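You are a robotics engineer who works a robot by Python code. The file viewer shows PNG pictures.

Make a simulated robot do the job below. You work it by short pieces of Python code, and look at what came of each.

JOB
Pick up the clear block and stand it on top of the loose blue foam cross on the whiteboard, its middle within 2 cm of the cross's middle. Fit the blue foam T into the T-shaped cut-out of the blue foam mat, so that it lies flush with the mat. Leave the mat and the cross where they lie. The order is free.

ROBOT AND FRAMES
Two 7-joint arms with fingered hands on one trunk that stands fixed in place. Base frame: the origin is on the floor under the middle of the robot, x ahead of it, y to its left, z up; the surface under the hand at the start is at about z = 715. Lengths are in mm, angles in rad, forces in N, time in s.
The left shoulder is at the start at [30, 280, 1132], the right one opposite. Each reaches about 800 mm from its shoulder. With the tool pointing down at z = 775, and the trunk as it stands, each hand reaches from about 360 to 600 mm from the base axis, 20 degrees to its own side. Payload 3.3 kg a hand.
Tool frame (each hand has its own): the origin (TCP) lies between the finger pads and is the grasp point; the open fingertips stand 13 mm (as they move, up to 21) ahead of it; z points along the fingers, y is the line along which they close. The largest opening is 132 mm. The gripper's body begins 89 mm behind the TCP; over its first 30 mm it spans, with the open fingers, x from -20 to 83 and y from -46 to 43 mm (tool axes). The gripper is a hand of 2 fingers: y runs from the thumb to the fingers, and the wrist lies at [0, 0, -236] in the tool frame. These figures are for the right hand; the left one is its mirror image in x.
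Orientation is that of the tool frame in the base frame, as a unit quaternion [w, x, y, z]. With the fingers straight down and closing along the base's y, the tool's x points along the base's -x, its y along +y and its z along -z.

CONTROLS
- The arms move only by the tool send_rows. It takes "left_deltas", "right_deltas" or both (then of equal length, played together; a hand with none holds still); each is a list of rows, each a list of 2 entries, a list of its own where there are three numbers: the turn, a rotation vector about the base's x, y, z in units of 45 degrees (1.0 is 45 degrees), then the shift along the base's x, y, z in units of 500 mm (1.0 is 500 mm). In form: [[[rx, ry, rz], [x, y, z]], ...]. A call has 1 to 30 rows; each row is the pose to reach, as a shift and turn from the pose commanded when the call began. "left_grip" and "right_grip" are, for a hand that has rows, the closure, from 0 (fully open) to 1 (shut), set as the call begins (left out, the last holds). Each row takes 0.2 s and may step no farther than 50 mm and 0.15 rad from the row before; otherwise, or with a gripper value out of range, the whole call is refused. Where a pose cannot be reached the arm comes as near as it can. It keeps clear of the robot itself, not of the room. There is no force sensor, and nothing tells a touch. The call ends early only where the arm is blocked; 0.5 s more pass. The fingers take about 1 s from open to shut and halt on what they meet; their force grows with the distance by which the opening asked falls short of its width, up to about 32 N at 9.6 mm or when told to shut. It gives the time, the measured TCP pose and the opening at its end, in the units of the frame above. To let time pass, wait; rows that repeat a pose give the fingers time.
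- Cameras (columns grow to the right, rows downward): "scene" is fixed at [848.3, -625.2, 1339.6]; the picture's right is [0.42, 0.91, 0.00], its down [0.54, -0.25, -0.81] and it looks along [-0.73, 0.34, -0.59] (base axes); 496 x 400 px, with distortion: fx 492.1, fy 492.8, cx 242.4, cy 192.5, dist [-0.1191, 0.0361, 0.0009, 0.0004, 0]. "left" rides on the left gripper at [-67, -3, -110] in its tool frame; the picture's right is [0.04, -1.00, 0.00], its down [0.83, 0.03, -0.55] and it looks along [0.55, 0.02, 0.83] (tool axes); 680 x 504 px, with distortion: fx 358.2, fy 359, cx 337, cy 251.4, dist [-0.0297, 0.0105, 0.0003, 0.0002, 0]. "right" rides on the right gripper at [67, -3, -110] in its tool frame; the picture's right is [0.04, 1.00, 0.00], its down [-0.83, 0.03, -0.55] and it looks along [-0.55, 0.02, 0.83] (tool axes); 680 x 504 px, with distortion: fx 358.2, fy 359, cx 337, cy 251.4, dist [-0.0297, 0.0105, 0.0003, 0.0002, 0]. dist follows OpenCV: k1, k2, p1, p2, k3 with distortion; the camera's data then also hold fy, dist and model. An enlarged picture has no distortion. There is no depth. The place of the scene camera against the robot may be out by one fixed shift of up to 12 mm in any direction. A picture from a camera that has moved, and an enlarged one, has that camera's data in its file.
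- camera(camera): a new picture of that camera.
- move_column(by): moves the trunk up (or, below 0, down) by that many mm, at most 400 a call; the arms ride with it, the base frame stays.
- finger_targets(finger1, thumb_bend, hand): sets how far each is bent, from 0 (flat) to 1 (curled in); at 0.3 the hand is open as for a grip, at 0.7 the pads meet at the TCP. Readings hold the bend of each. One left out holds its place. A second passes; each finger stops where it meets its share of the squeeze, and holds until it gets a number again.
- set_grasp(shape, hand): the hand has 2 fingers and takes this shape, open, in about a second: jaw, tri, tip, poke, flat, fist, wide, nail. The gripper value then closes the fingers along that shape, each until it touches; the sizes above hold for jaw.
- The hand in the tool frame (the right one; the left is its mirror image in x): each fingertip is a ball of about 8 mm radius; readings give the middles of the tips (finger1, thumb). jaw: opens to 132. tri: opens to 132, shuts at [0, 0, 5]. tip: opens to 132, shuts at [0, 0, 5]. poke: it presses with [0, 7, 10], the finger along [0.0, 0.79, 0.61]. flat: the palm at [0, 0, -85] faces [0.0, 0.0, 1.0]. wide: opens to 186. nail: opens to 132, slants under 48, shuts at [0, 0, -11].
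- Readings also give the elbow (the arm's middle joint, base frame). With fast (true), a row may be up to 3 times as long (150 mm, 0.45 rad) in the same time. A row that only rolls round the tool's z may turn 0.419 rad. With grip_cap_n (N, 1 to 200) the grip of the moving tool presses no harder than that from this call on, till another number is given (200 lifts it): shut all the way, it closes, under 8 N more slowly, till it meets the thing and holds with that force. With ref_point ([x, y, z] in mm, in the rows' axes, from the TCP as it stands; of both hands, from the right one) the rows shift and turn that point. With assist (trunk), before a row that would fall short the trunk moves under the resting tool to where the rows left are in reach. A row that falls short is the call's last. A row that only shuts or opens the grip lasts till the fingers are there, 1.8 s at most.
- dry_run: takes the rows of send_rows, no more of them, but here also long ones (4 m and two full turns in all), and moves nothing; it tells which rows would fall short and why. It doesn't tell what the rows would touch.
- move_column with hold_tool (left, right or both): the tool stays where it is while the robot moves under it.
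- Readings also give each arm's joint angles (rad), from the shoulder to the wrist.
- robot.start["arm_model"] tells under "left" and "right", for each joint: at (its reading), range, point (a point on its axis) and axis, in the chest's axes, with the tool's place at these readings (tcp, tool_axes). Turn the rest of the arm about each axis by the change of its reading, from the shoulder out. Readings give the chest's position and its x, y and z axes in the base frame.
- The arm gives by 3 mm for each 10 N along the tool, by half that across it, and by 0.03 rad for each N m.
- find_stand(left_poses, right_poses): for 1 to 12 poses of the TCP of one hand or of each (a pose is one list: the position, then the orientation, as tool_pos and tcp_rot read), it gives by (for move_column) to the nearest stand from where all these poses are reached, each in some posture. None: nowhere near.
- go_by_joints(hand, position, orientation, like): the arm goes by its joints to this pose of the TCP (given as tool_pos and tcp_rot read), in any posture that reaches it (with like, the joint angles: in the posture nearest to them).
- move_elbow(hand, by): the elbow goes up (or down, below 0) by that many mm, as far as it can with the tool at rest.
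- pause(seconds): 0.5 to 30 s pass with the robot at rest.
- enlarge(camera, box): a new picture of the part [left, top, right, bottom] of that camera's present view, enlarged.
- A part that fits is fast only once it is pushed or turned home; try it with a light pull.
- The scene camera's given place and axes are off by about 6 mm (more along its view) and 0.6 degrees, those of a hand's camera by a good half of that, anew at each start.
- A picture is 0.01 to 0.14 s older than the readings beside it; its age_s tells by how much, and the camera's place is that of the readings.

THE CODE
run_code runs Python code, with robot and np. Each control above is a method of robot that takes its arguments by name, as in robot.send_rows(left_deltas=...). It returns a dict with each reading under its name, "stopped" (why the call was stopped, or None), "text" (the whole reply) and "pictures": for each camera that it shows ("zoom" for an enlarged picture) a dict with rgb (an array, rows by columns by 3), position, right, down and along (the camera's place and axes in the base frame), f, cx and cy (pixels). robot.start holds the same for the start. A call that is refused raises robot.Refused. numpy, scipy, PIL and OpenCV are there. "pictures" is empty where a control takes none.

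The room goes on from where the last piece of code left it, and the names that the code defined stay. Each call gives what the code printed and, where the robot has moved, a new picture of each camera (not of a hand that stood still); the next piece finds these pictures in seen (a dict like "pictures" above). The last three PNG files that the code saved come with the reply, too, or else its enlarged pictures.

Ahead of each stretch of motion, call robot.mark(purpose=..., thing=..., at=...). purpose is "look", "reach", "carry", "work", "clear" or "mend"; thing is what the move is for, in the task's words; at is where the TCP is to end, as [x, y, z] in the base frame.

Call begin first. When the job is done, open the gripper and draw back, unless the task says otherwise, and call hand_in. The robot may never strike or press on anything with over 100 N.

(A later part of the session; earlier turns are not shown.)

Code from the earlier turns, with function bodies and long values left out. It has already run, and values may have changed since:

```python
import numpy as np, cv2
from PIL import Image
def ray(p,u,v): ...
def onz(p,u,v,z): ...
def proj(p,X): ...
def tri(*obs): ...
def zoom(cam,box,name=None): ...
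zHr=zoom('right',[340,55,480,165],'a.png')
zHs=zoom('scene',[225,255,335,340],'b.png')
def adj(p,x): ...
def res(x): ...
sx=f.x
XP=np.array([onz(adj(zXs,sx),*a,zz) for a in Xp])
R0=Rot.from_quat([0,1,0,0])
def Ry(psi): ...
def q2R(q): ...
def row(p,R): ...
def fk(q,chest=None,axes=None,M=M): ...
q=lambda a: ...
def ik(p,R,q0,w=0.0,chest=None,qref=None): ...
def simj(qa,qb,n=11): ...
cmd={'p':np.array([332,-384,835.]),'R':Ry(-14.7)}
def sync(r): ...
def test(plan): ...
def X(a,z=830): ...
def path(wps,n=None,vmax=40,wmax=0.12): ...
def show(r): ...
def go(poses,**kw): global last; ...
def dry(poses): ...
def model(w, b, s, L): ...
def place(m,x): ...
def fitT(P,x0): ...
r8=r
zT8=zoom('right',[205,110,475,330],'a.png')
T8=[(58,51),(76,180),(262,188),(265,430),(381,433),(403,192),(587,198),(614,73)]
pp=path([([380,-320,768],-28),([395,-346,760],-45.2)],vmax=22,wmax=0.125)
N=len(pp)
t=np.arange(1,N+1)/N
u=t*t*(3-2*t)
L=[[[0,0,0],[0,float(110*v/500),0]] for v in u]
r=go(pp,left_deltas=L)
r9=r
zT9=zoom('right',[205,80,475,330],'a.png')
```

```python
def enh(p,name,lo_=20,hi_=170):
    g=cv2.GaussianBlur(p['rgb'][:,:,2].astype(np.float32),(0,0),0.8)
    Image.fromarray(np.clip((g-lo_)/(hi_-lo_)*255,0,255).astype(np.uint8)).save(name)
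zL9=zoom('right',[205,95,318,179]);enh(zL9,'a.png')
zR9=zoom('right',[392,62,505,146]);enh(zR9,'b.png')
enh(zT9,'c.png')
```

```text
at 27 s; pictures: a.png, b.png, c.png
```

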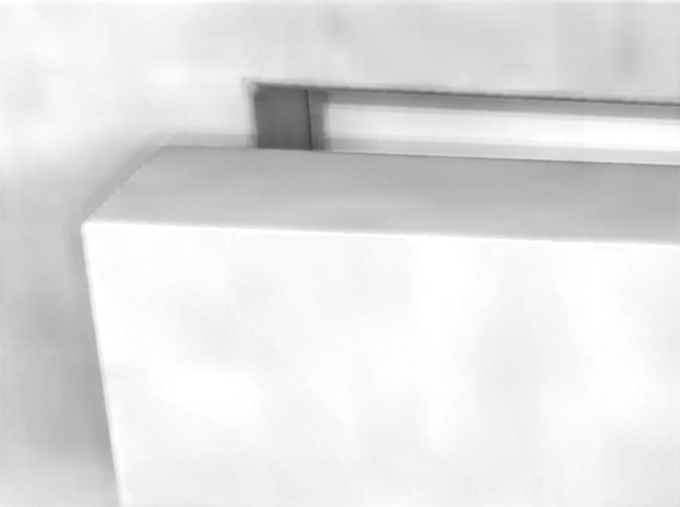

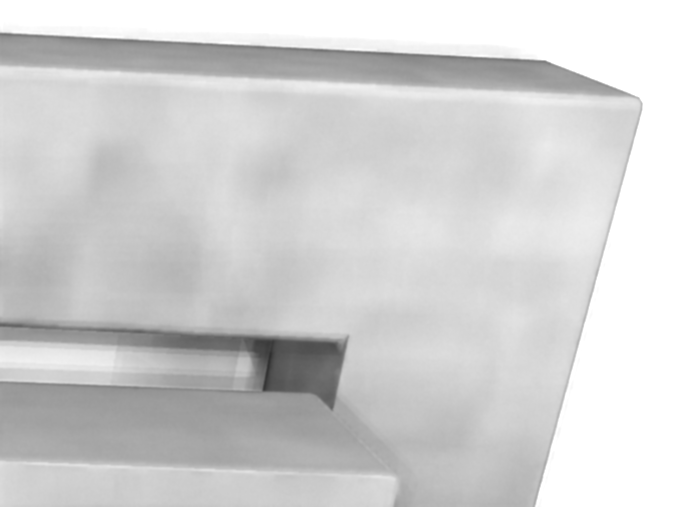

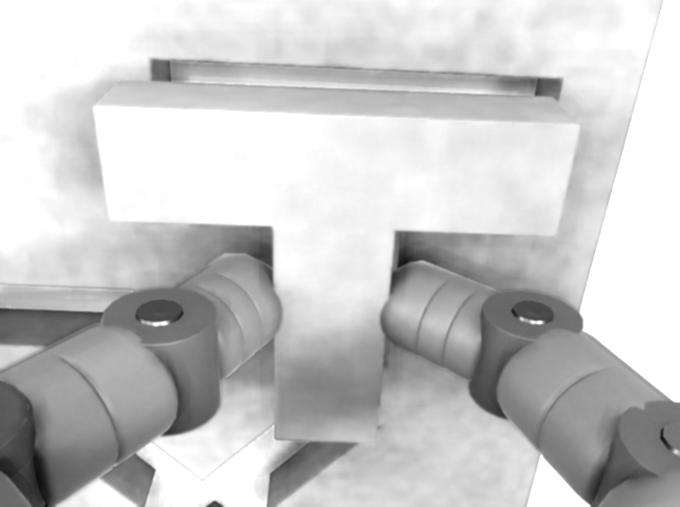

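```python
T9=[(93,107),(109,220),(273,227),(275,440),(376,442),(395,231),(556,235),(580,125)]
dz=r9['right_tool_pos'][2]-r8['right_tool_pos'][2]
def rel(zt,zm):
    TP=np.array([onz(zT9,*a,zt) for a in T9]);x,e=fitT(TP,[384,-333,-45])
    u=np.array([np.cos(np.radians(x[2])),np.sin(np.radians(x[2])),0]);v=np.array([-u[1],u[0],0]);o=np.r_[x[:2],0]
    f=lambda P:np.array([(P-o)@u,(P-o)@v])
    print('zt',zt,'zm',zm,x,round(e,2))
    print('  T top',f(onz(zL9,81,221,zt)),f(onz(zR9,401,474,zt)),'T bottom',f(onz(zL9,162,146,zt-16.7)),f(onz(zR9,316,393,zt-16.7)))
    a,b=f(onz(zL9,249,82,zm)),f(onz(zR9,349,335,zm))
    print('  hole',a,b,'mid',(a+b)/2,'w %.2f'%np.linalg.norm(a-b),'ang %.2f'%np.degrees(np.arctan2(-(b-a)[0],(b-a)[1])),'stem end +',f(onz(zT9,381,427,zm)),'stem side',f(onz(zT9,401,232,zm)),f(onz(zT9,389,366,zm)))
    print('  mat corner',onz(zR9,643,99,zm),f(onz(zR9,643,99,zm)),'bottom',onz(zR9,546,61,zm-16.7))
rel(733.5+dz,733.5);rel(733+dz,733.5);rel(733+dz,732.5)
pic9=seen['right']
print([onz(pic9,*a,733.5) for a in[(499,78),(416,389)]],onz(zHr,610,371,733.5))
```

```text
zt 761.2 zm 733.5 [ 381.25 -334.84  -44.58   74.76   18.61   20.51   46.86] 0.15
  T top [-18.85 -37.34] [-18.71  37.56] T bottom [-18.62 -37.34] [-18.55  37.3 ]
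  hole [-19.95 -34.51] [-19.47  42.  ] mid [-19.71   3.74] w 76.51 ang -0.36 stem end + [65.83 14.12] stem side [12.8 14.5] [47.14 14.66]
  mat corner [ 397.12 -270.89  733.5 ] [-33.58  56.69] bottom [ 397.02 -270.95  716.8 ]
zt 760.7 zm 733.5 [ 381.42 -335.    -44.58   75.1    18.69   20.6    47.07] 0.15
  T top [-18.94 -37.51] [-18.79  37.73] T bottom [-18.73 -37.49] [-18.65  37.45]
  hole [-20.18 -34.52] [-19.7   41.99] mid [-19.94   3.74] w 76.51 ang -0.36 stem end + [65.61 14.11] stem side [12.58 14.5 ] [46.92 14.66]
  mat corner [ 397.12 -270.89  733.5 ] [-33.8   56.68] bottom [ 397.02 -270.95  716.8 ]
zt 760.7 zm 732.5 [ 381.42 -335.    -44.58   75.1    18.69   20.6    47.07] 0.15
  T top [-18.94 -37.51] [-18.79  37.73] T bottom [-18.73 -37.49] [-18.65  37.45]
  hole [-19.96 -34.75] [-19.48  42.3 ] mid [-19.72   3.77] w 77.05 ang -0.36 stem end + [66.44 14.22] stem side [13.03 14.61] [47.62 14.77]
  mat corner [ 397.5  -270.68  732.5 ] [-33.68  57.1 ] bottom [ 397.36 -270.76  715.8 ]
[array([ 396.95, -270.9 ,  733.5 ]), array([ 523.09, -397.27,  733.5 ])] [ 397.02 -271.67  733.5 ]
at 27 s; pictures: none, as the robot has not moved
```

```python
r=go(path([([397.3,-343.4,754],-45.5),([397.4,-343.3,752],-45.5)],n=4));r10=r
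zT10=zoom('right',[205,80,475,330]);Image.fromarray(zT10['rgb']).save('c.png')
zL10=zoom('right',[205,95,318,179],'a.png')
zR10=zoom('right',[392,72,505,156],'b.png')
```

```text
stopped None | pos [396.5, -343.6, 752.9] cmd [ 397.4 -343.3  752. ] rot err deg [-0.26 -0.02  0.22] | w 17.3 tips [[0.6, 15.1, 5.1], [0.6, -16.6, 3.4]] 
 q [1.637, 0.798, -1.904, 1.677, -1.253, -0.024, 1.665] t 28.7
at 29 s; pictures: scene, right, c.png, a.png, b.png
```

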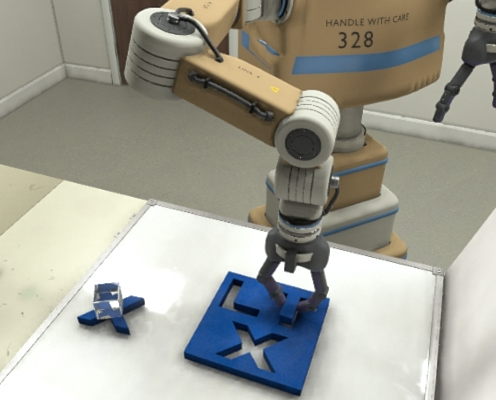

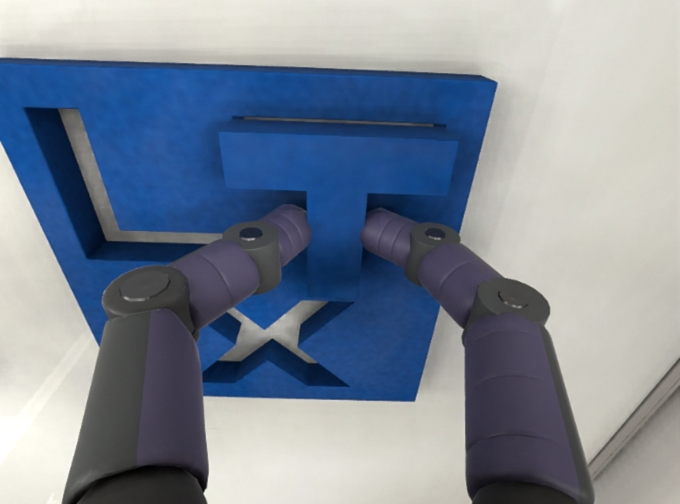

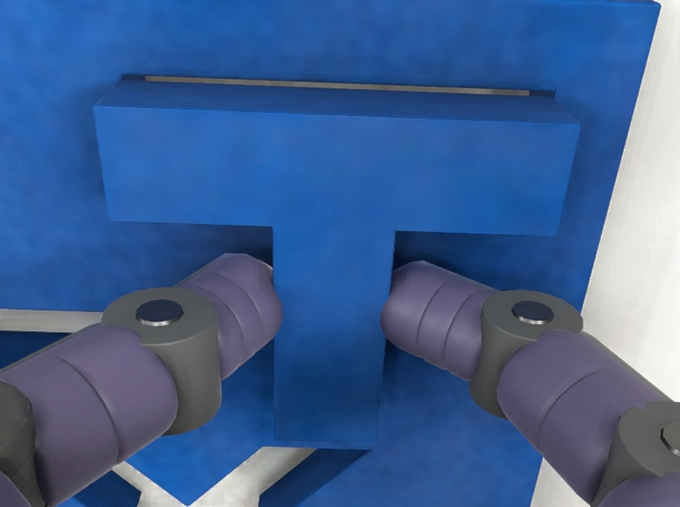

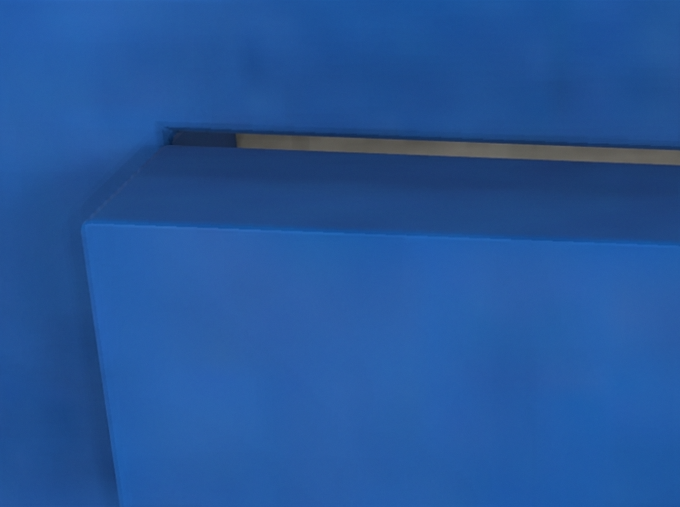

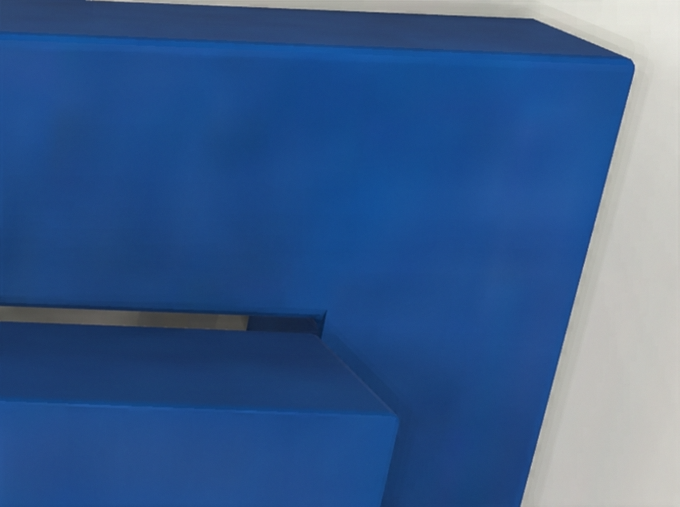

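```python
dz=r10['right_tool_pos'][2]-r8['right_tool_pos'][2];zt=733.5+dz;zm=733.5
TP=np.array([onz(zT10,*a,zt) for a in T9]);x,e=fitT(TP,[384,-333,-45]);print(x,e)
u=np.array([np.cos(np.radians(x[2])),np.sin(np.radians(x[2])),0]);v=np.array([-u[1],u[0],0]);o=np.r_[x[:2],0]
f=lambda P:np.array([(P-o)@u,(P-o)@v])
print('T bottom',f(onz(zL10,162,146,zt-16.7)),f(onz(zR10,316,333,zt-16.7)))
a,b=f(onz(zL10,166,128,zm)),f(onz(zR10,327,311,zm));print(a,b,(a+b)/2,np.linalg.norm(a-b))
print(onz(zR10,635,59,zm))
```

```text
[ 382.63 -331.68  -44.89   74.14   18.45   20.33   46.44] 0.14526635925841447
T bottom [-18.44 -37.07] [-18.4   37.01]
[-18.79 -37.48] [-19.01  38.26] [-18.9    0.39] 75.73798297578722
[ 396.27 -270.9   733.5 ]
at 29 s; pictures: none, as the robot has not moved
```

```python
robot.mark(purpose='work',thing='blue foam T',at=[397,-343.6,747])
r=go(path([([397.9,-343.3,750],-45.4),([397.9,-343.3,746],-45.4)],n=4));r11=r
zT11=zoom('right',[205,80,475,330],'a.png')
zs11=zoom('scene',[250,270,335,338],'b.png')
zL11=zoom('right',[205,95,318,179],'c.png')
```

```text
stopped None | pos [396.9, -342.8, 749.5] cmd [ 397.9 -343.3  746. ] rot err deg [-0.26 -0.02  0.12] | w 17.3 tips [[0.6, 15.1, 5.1], [0.6, -16.6, 3.4]] 
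 q [1.625, 0.789, -1.906, 1.662, -1.243, -0.028, 1.658] t 29.5
at 30 s; pictures: scene, right, a.png, b.png, c.png
```

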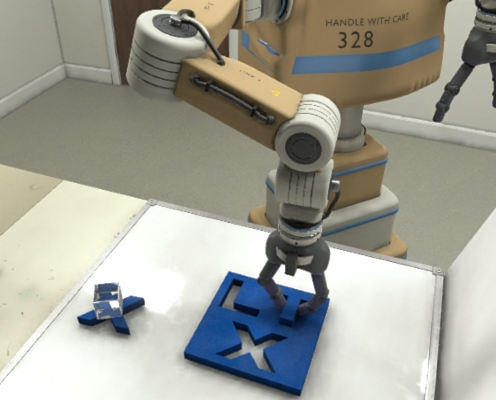

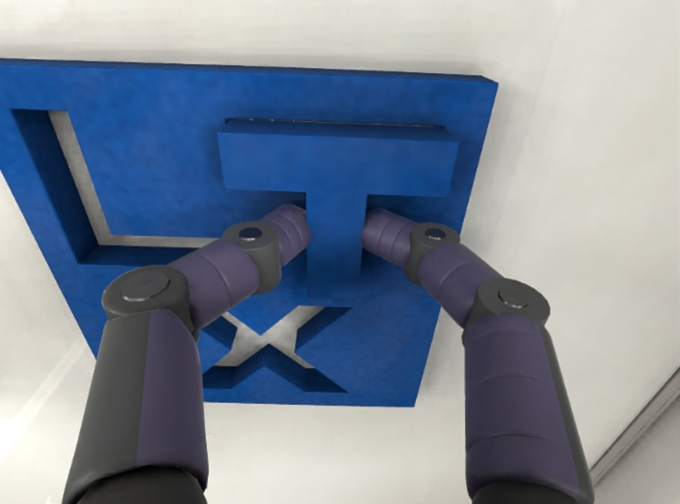

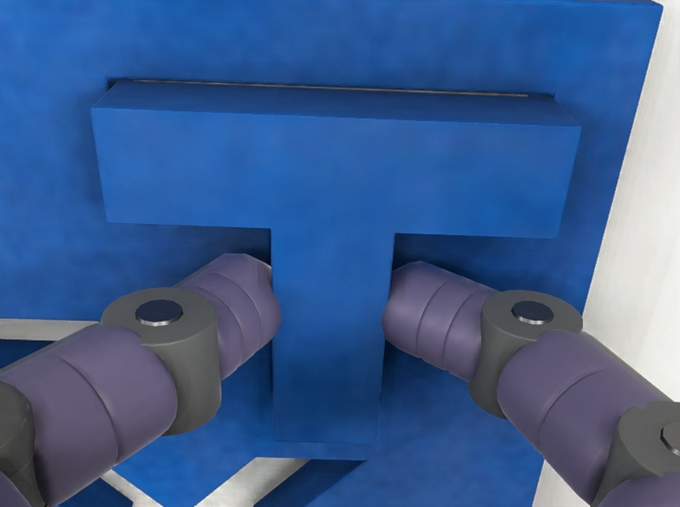

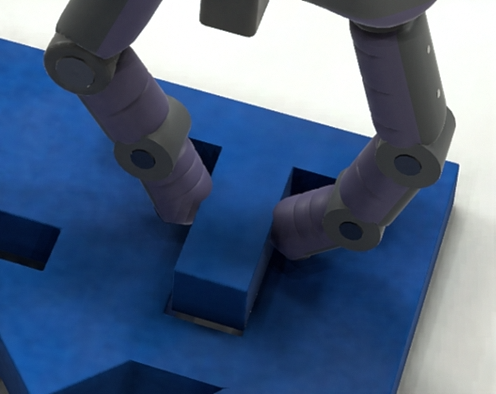

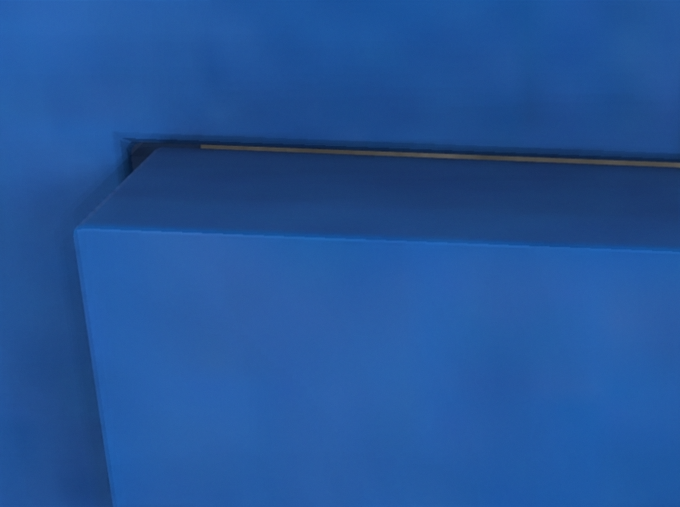

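```python
def gam(p,name,g=0.6):
    a=p['rgb'].astype(np.float32)/255;Image.fromarray((np.clip(a*1.25,0,1)**g*255).astype(np.uint8)).save(name)
zR11=zoom('right',[392,102,505,186]);gam(zR11,'a.png')
zE11=zoom('right',[280,240,393,324]);gam(zE11,'b.png')
zs11b=zoom('scene',[268,300,308,332]);gam(zs11b,'c.png')
print(robot.camera(camera='scene')['text'])
```

```text
taken
at 30 s; pictures: a.png, b.png, c.png
```

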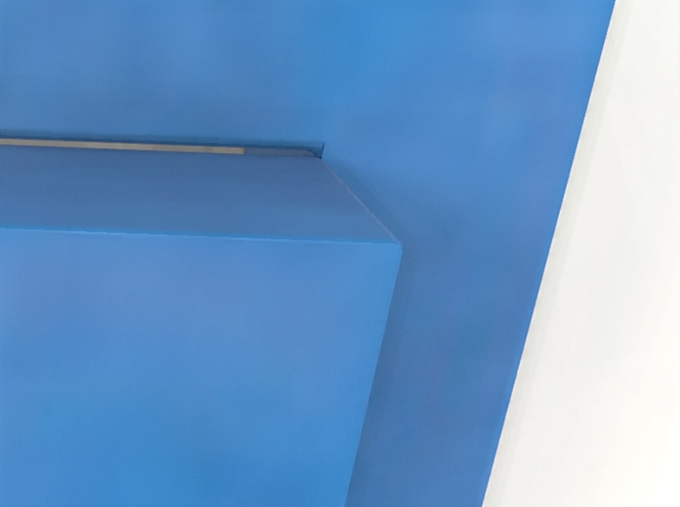

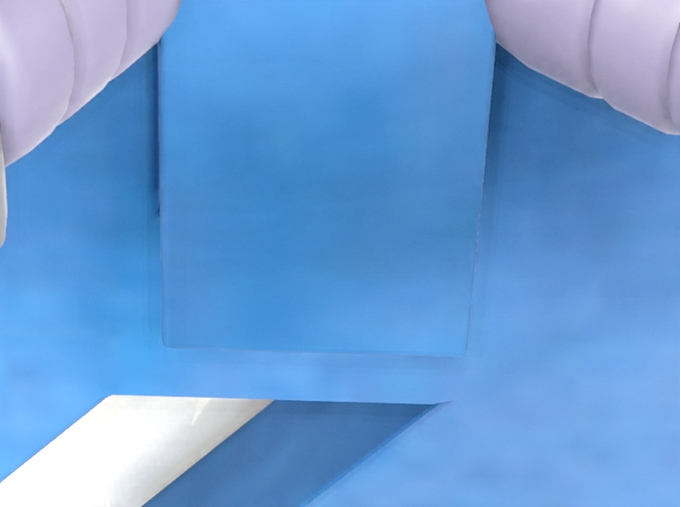

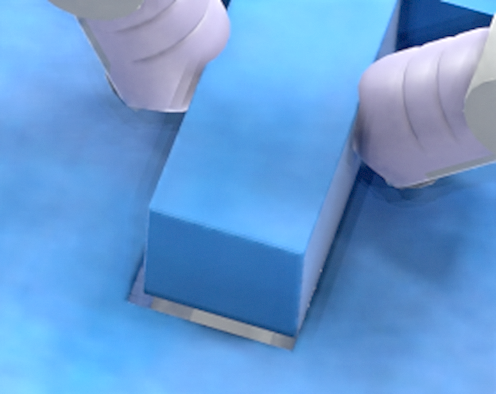

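```python
zm=733.5
T11=[(91,109),(106,222),(271,229),(274,443),(376,446),(394,233),(557,238),(582,127)]
for zt in (750.2,751,752):
    TP=np.array([onz(zT11,*a,zt) for a in T11]);x,e=fitT(TP,[384,-333,-45]);print(zt,x,e)
    u=np.array([np.cos(np.radians(x[2])),np.sin(np.radians(x[2])),0]);v=np.array([-u[1],u[0],0]);o=np.r_[x[:2],0]
    f=lambda P:np.array([(P-o)@u,(P-o)@v])
    print(' T top',f(onz(zL11,74,228,zt)),f(onz(zR11,404,242,zt)),f(onz(zE11,162,347,zt)),f(onz(zE11,467,357,zt)))
    print(' T bottom',f(onz(zL11,155,149,zt-16.7)),f(onz(zR11,321,157,zt-16.7)))
    a,b=f(onz(zL11,126,138,zm)),f(onz(zR11,325,144,zm));print(' hole',a,b,(a+b)/2,np.linalg.norm(a-b),'stem left end',f(onz(zE11,157,215,zm)))
zs=adj(zs11b,sx)
print('scene: hole end',f(onz(zs,126,301,zm)),f(onz(zs,293,351,zm)),'T bottom',f(onz(zs,144,292,zm)),f(onz(zs,298,336,zm)),'T top',f(onz(zs,148,208,zm+16.7)),f(onz(zs,305,252,zm+16.7)))
```

```text
750.2 [ 384.58 -331.12  -45.06   74.31   18.42   20.41   46.6 ] 0.17759788474978677
 T top [-18.56 -37.06] [-18.51  37.17] [ 46.08 -10.35] [46.17 10.16]
 T bottom [-18.46 -37.16] [-18.45  37.09]
 hole [-19.01 -38.74] [-19.19  37.17] [-19.1   -0.78] 75.91581718448084 stem left end [ 47.82 -11.95]
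751 [ 384.31 -330.87  -45.06   73.77   18.28   20.26   46.27] 0.17630508684959523
 T top [-18.42 -36.79] [-18.37  36.9 ] [ 45.74 -10.28] [45.84 10.09]
 T bottom [-18.29 -36.92] [-18.29  36.86]
 hole [-18.64 -38.73] [-18.83  37.18] [-18.74  -0.77] 75.91581718448083 stem left end [ 48.18 -11.94]
752 [ 383.98 -330.56  -45.06   73.09   18.12   20.07   45.84] 0.17468909126824883
 T top [-18.25 -36.45] [-18.2   36.56] [ 45.32 -10.18] [45.42 10.  ]
 T bottom [-18.09 -36.63] [-18.08  36.57]
 hole [-18.19 -38.72] [-18.38  37.2 ] [-18.28  -0.76] 75.91581718448084 stem left end [ 48.63 -11.93]
scene: hole end [ 49.38 -12.49] [49.45  9.83] T bottom [ 47.2  -10.75] [46.96  9.77] T top [ 47.44 -10.84] [47.17  9.79]
at 30 s; pictures: none, as the robot has not moved
```

```python
robot.mark(purpose='mend',thing='blue foam T',at=[396.6,-343.7,750.5])
r=go([(np.array([397.9,-343.4,749.0]),Ry(-45.4)),(np.array([397.65,-344.1,750.0]),Ry(-45.4))]);r12=r
zT12=zoom('right',[205,80,475,330])
zL12=zoom('right',[205,95,318,179]);gam(zL12,'a.png')
zR12=zoom('right',[392,102,505,186]);gam(zR12,'b.png')
zs12=zoom('scene',[268,300,308,332]);gam(zs12,'c.png')
```

```text
stopped None | pos [397.6, -343.4, 751.6] cmd [ 397.65 -344.1   750.  ] rot err deg [-0.26 -0.02  0.12] | w 17.5 tips [[0.6, 15.1, 5.1], [0.6, -16.6, 3.4]] 
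 q [1.63, 0.792, -1.904, 1.665, -1.248, -0.026, 1.658] t 30.2
at 30 s; pictures: scene, a.png, b.png, c.png
```

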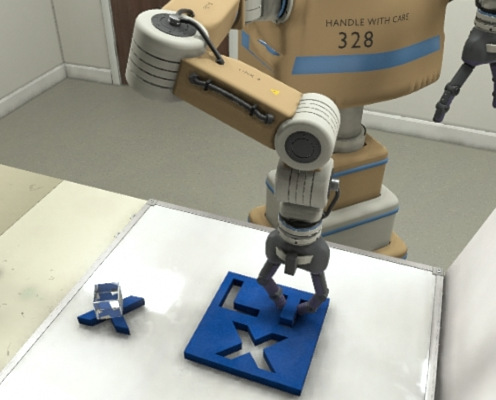

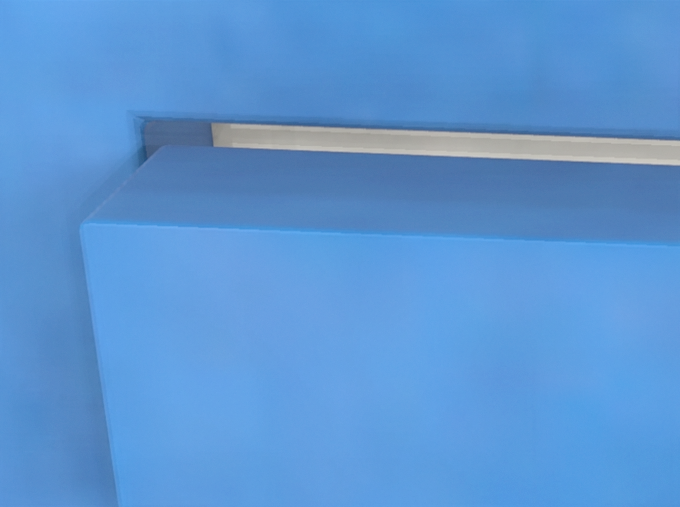

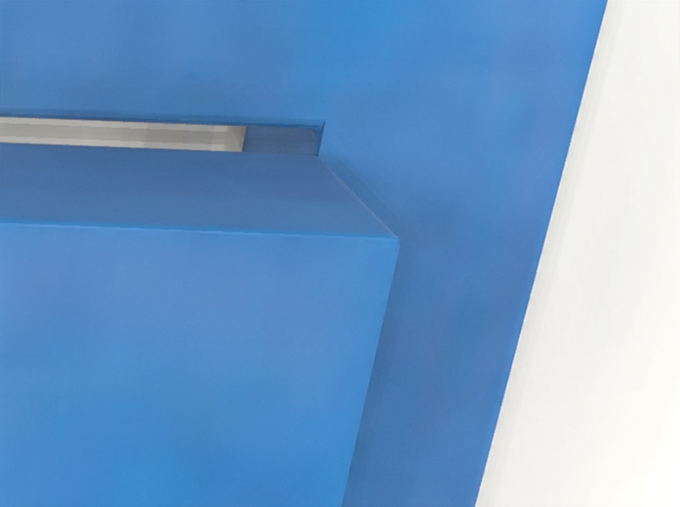

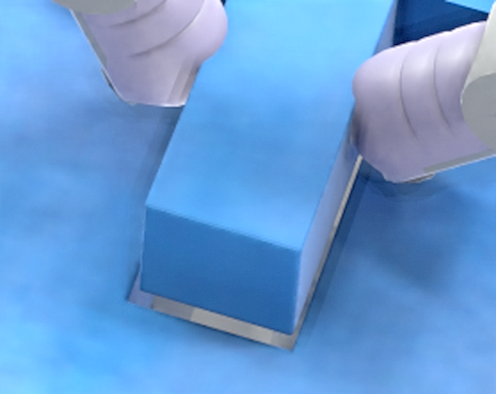

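```python
zt=751.7
TP=np.array([onz(zT12,*a,zt) for a in T9]);x,e=fitT(TP,[384,-333,-45]);print(zt,x,e)
u=np.array([np.cos(np.radians(x[2])),np.sin(np.radians(x[2])),0]);v=np.array([-u[1],u[0],0]);o=np.r_[x[:2],0]
print(' T bottom',f(onz(zL12,162,146,zt-16.7)),f(onz(zR12,317,153,zt-16.7)))
a,b=f(onz(zL12,140,117,zm)),f(onz(zR12,325,120,zm));print(' hole',a,b,(a+b)/2,np.linalg.norm(a-b))
zs=adj(zs12,sx)
print('scene: hole end',f(onz(zs,126,301,zm)),f(onz(zs,293,351,zm)),'T bottom',f(onz(zs,140,289,zt-16.7)),f(onz(zs,294,334,zt-16.7)),'T top',f(onz(zs,145,205,zt)),f(onz(zs,302,250,zt)))
```

```text
751.7 [ 384.58 -332.74  -45.01   73.96   18.41   20.28   46.36] 0.14843169587572902
 T bottom [-18.38 -36.99] [-18.36  36.93]
 hole [-19.59 -38.47] [-19.88  37.47] [-19.73  -0.5 ] 75.934835995968
scene: hole end [ 47.41 -11.41] [47.49 10.91] T bottom [46.12 -9.99] [46.05 10.54] T top [46.35 -9.94] [46.25 10.7 ]
at 30 s; pictures: none, as the robot has not moved
```

```python
robot.mark(purpose='work',thing='blue foam T',at=[397,-343.8,747])
r=go([(np.array([397.4,-344.2,z_]),Ry(-45.4)) for z_ in (749.0,747.5,746.0)]);r13=r
zT13=zoom('right',[205,80,475,330])
zL13=zoom('right',[205,95,318,179]);gam(zL13,'a.png')
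zR13=zoom('right',[392,102,505,186]);gam(zR13,'b.png')
zs13=zoom('scene',[268,300,308,332]);gam(zs13,'c.png')
```

```text
stopped None | pos [398.7, -344.8, 746.3] cmd [ 397.4 -344.2  746. ] rot err deg [-0.26 -0.02  0.12] | w 17.5 tips [[0.6, 15.1, 5.1], [0.6, -16.6, 3.4]] 
 q [1.62, 0.791, -1.906, 1.656, -1.239, -0.03, 1.651] t 31.1
at 31 s; pictures: scene, right, a.png, b.png, c.png
```

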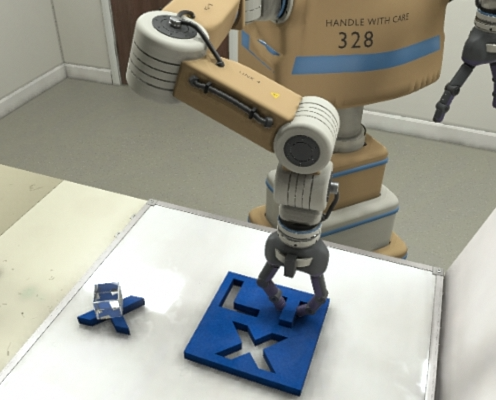

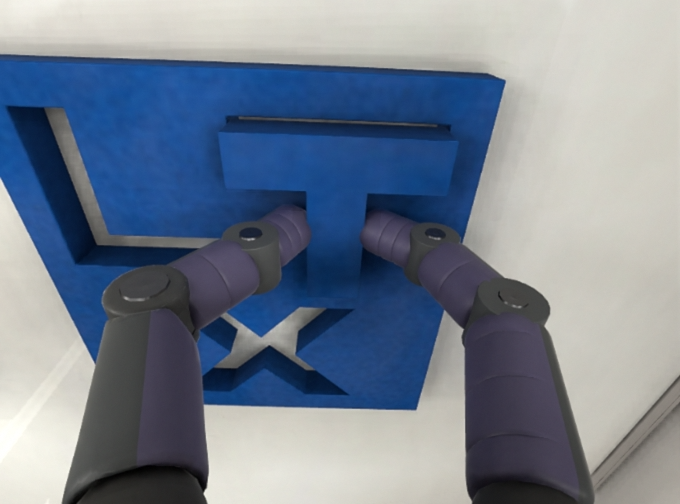

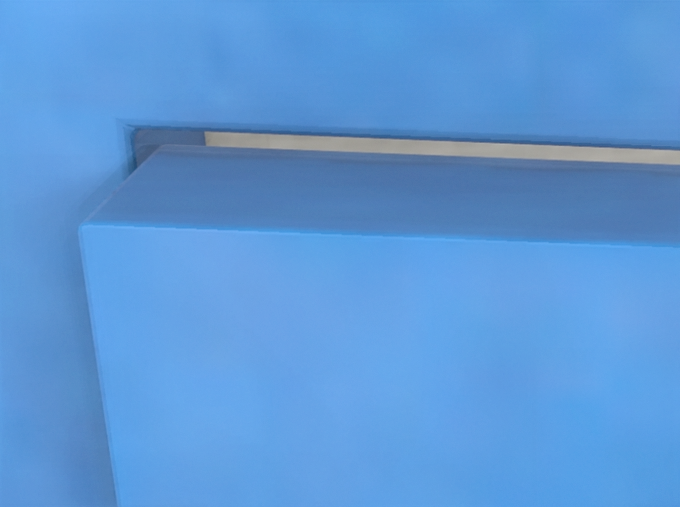

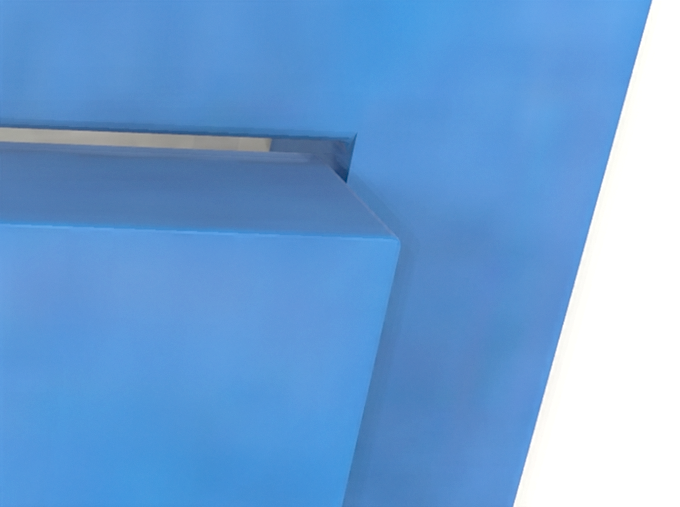

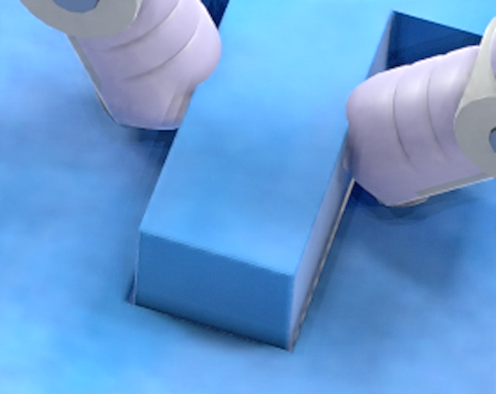

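```python
robot.mark(purpose='work',thing='blue foam T',at=[398,-344.5,746.5])
r=go([(cmd['p'],cmd['R'])],right_grip=0.76);r14=r
zT14=zoom('right',[205,80,475,330],'a.png')
zs14=zoom('scene',[250,270,335,338],'b.png')
```

```text
stopped None | pos [398.8, -344.8, 746.5] cmd [ 397.4 -344.2  746. ] rot err deg [-0.26 -0.02  0.12] | w 32.2 tips [[-0.3, 24.6, 4.8], [-0.1, -25.1, 4.9]] 
 q [1.62, 0.791, -1.906, 1.656, -1.239, -0.03, 1.651] t 32.1
at 32 s; pictures: scene, right, a.png, b.png
```

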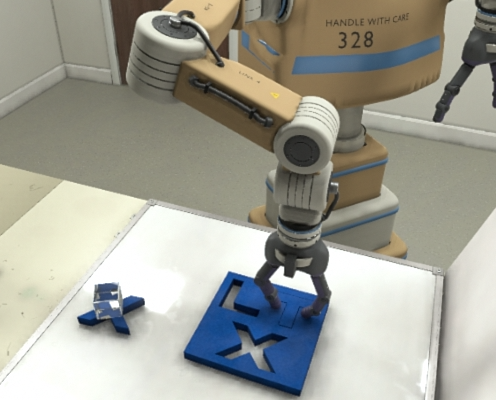

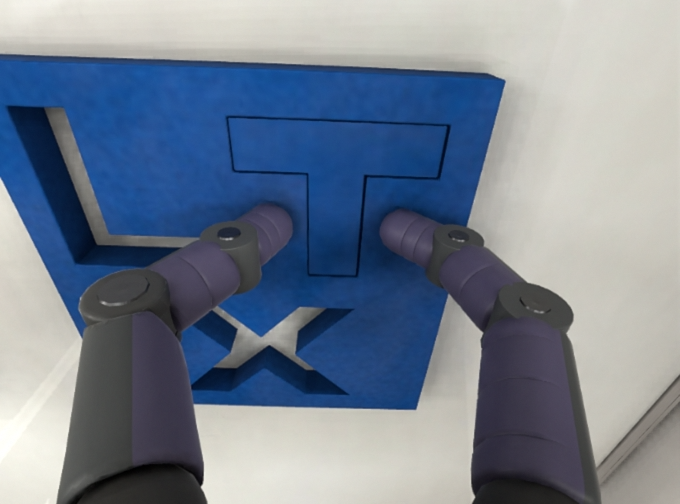

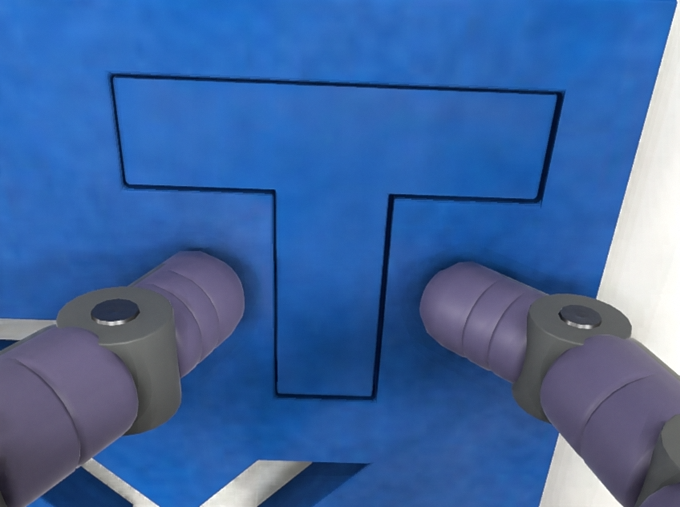

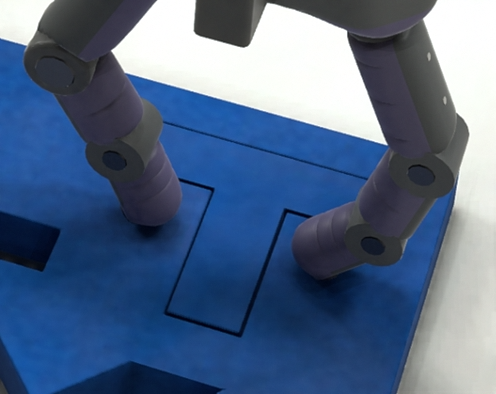

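```python
pp=path([([396,-344,790],-45.4),([385,-345,850],-40)],vmax=26);dry(pp)
robot.mark(purpose='clear',thing='blue foam T',at=[385,-345,850])
r=go(pp,right_grip=0.0);r15=r
zT15=zoom('right',[250,60,430,200],'a.png')
zs15=zoom('scene',[262,275,332,335],'b.png')
zX15=zoom('scene',[65,275,160,350],'c.png')
```

```text
6 every row is in reach
stopped None | pos [386.1, -345.4, 850.1] cmd [ 385. -345.  850.] rot err deg [-0.22  0.08  0.01] | w 131.2 tips [[0.2, 74.3, 5.0], [0.3, -74.0, 4.6]] 
 q [2.037, 0.813, -2.08, 1.864, -1.302, 0.209, 1.703] t 34.0
at 34 s; pictures: scene, right, a.png, b.png, c.png
```

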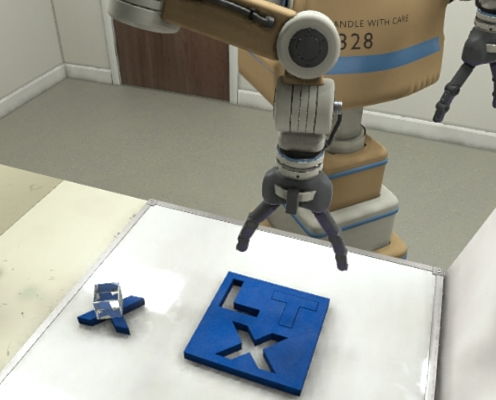

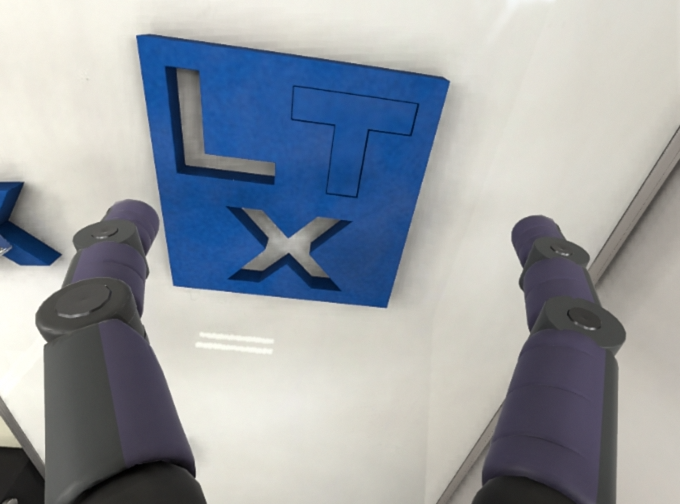

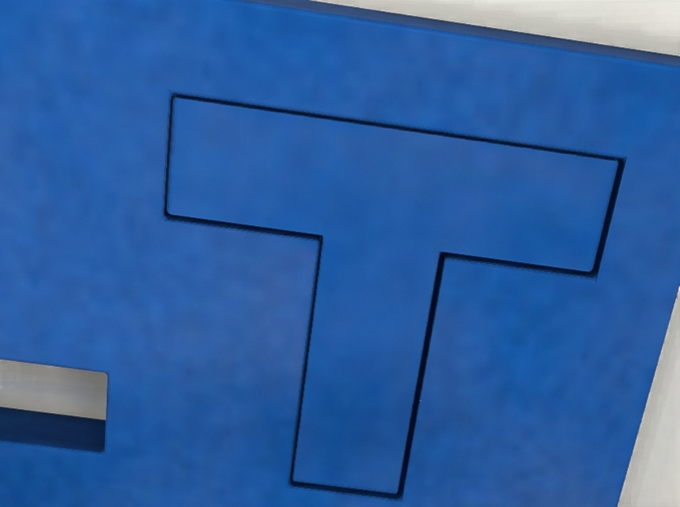

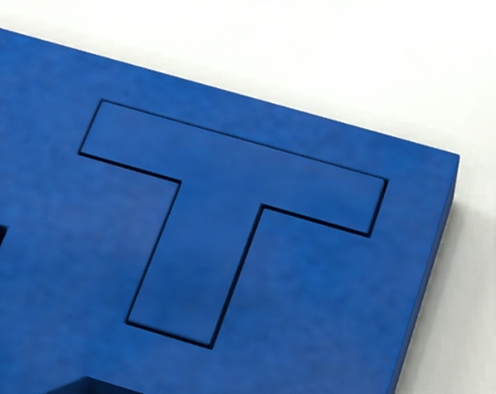

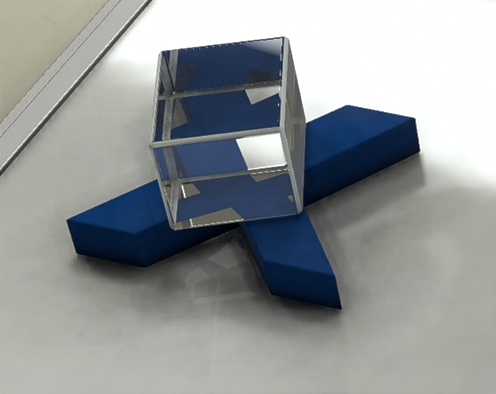

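```python
zs=adj(zX15,sx)
bt=np.array([onz(zs,*a,773) for a in[(160,52),(287,37),(284,132),(149,146)]]);print(bt.mean(0),XP.mean(0),np.linalg.norm((bt.mean(0)-XP.mean(0))[:2]))
print('cross tips now',[onz(zs,*a,733) for a in[(415,117),(335,275),(67,220)]],XP[[4,6,10]])
print('mat corner',onz(adj(zs15,sx),459,155,733),onz(adj(zHs,sx),470,200,733))
```

```text
[ 271.02 -607.13  773.  ] [ 268.12 -604.71  733.  ] 3.781534795349953
cross tips now [array([ 269.61, -549.97,  733.  ]), array([ 321.68, -589.08,  733.  ]), array([ 265.68, -660.84,  733.  ])] [[ 269.61 -549.97  733.  ]
 [ 321.68 -589.08  733.  ]
 [ 265.68 -660.84  733.  ]]
mat corner [ 398.09 -271.89  733.  ] [ 397.62 -271.76  733.  ]
at 34 s; pictures: none, as the robot has not moved
```

Request:
hand_in()

```text
Handed in.
```

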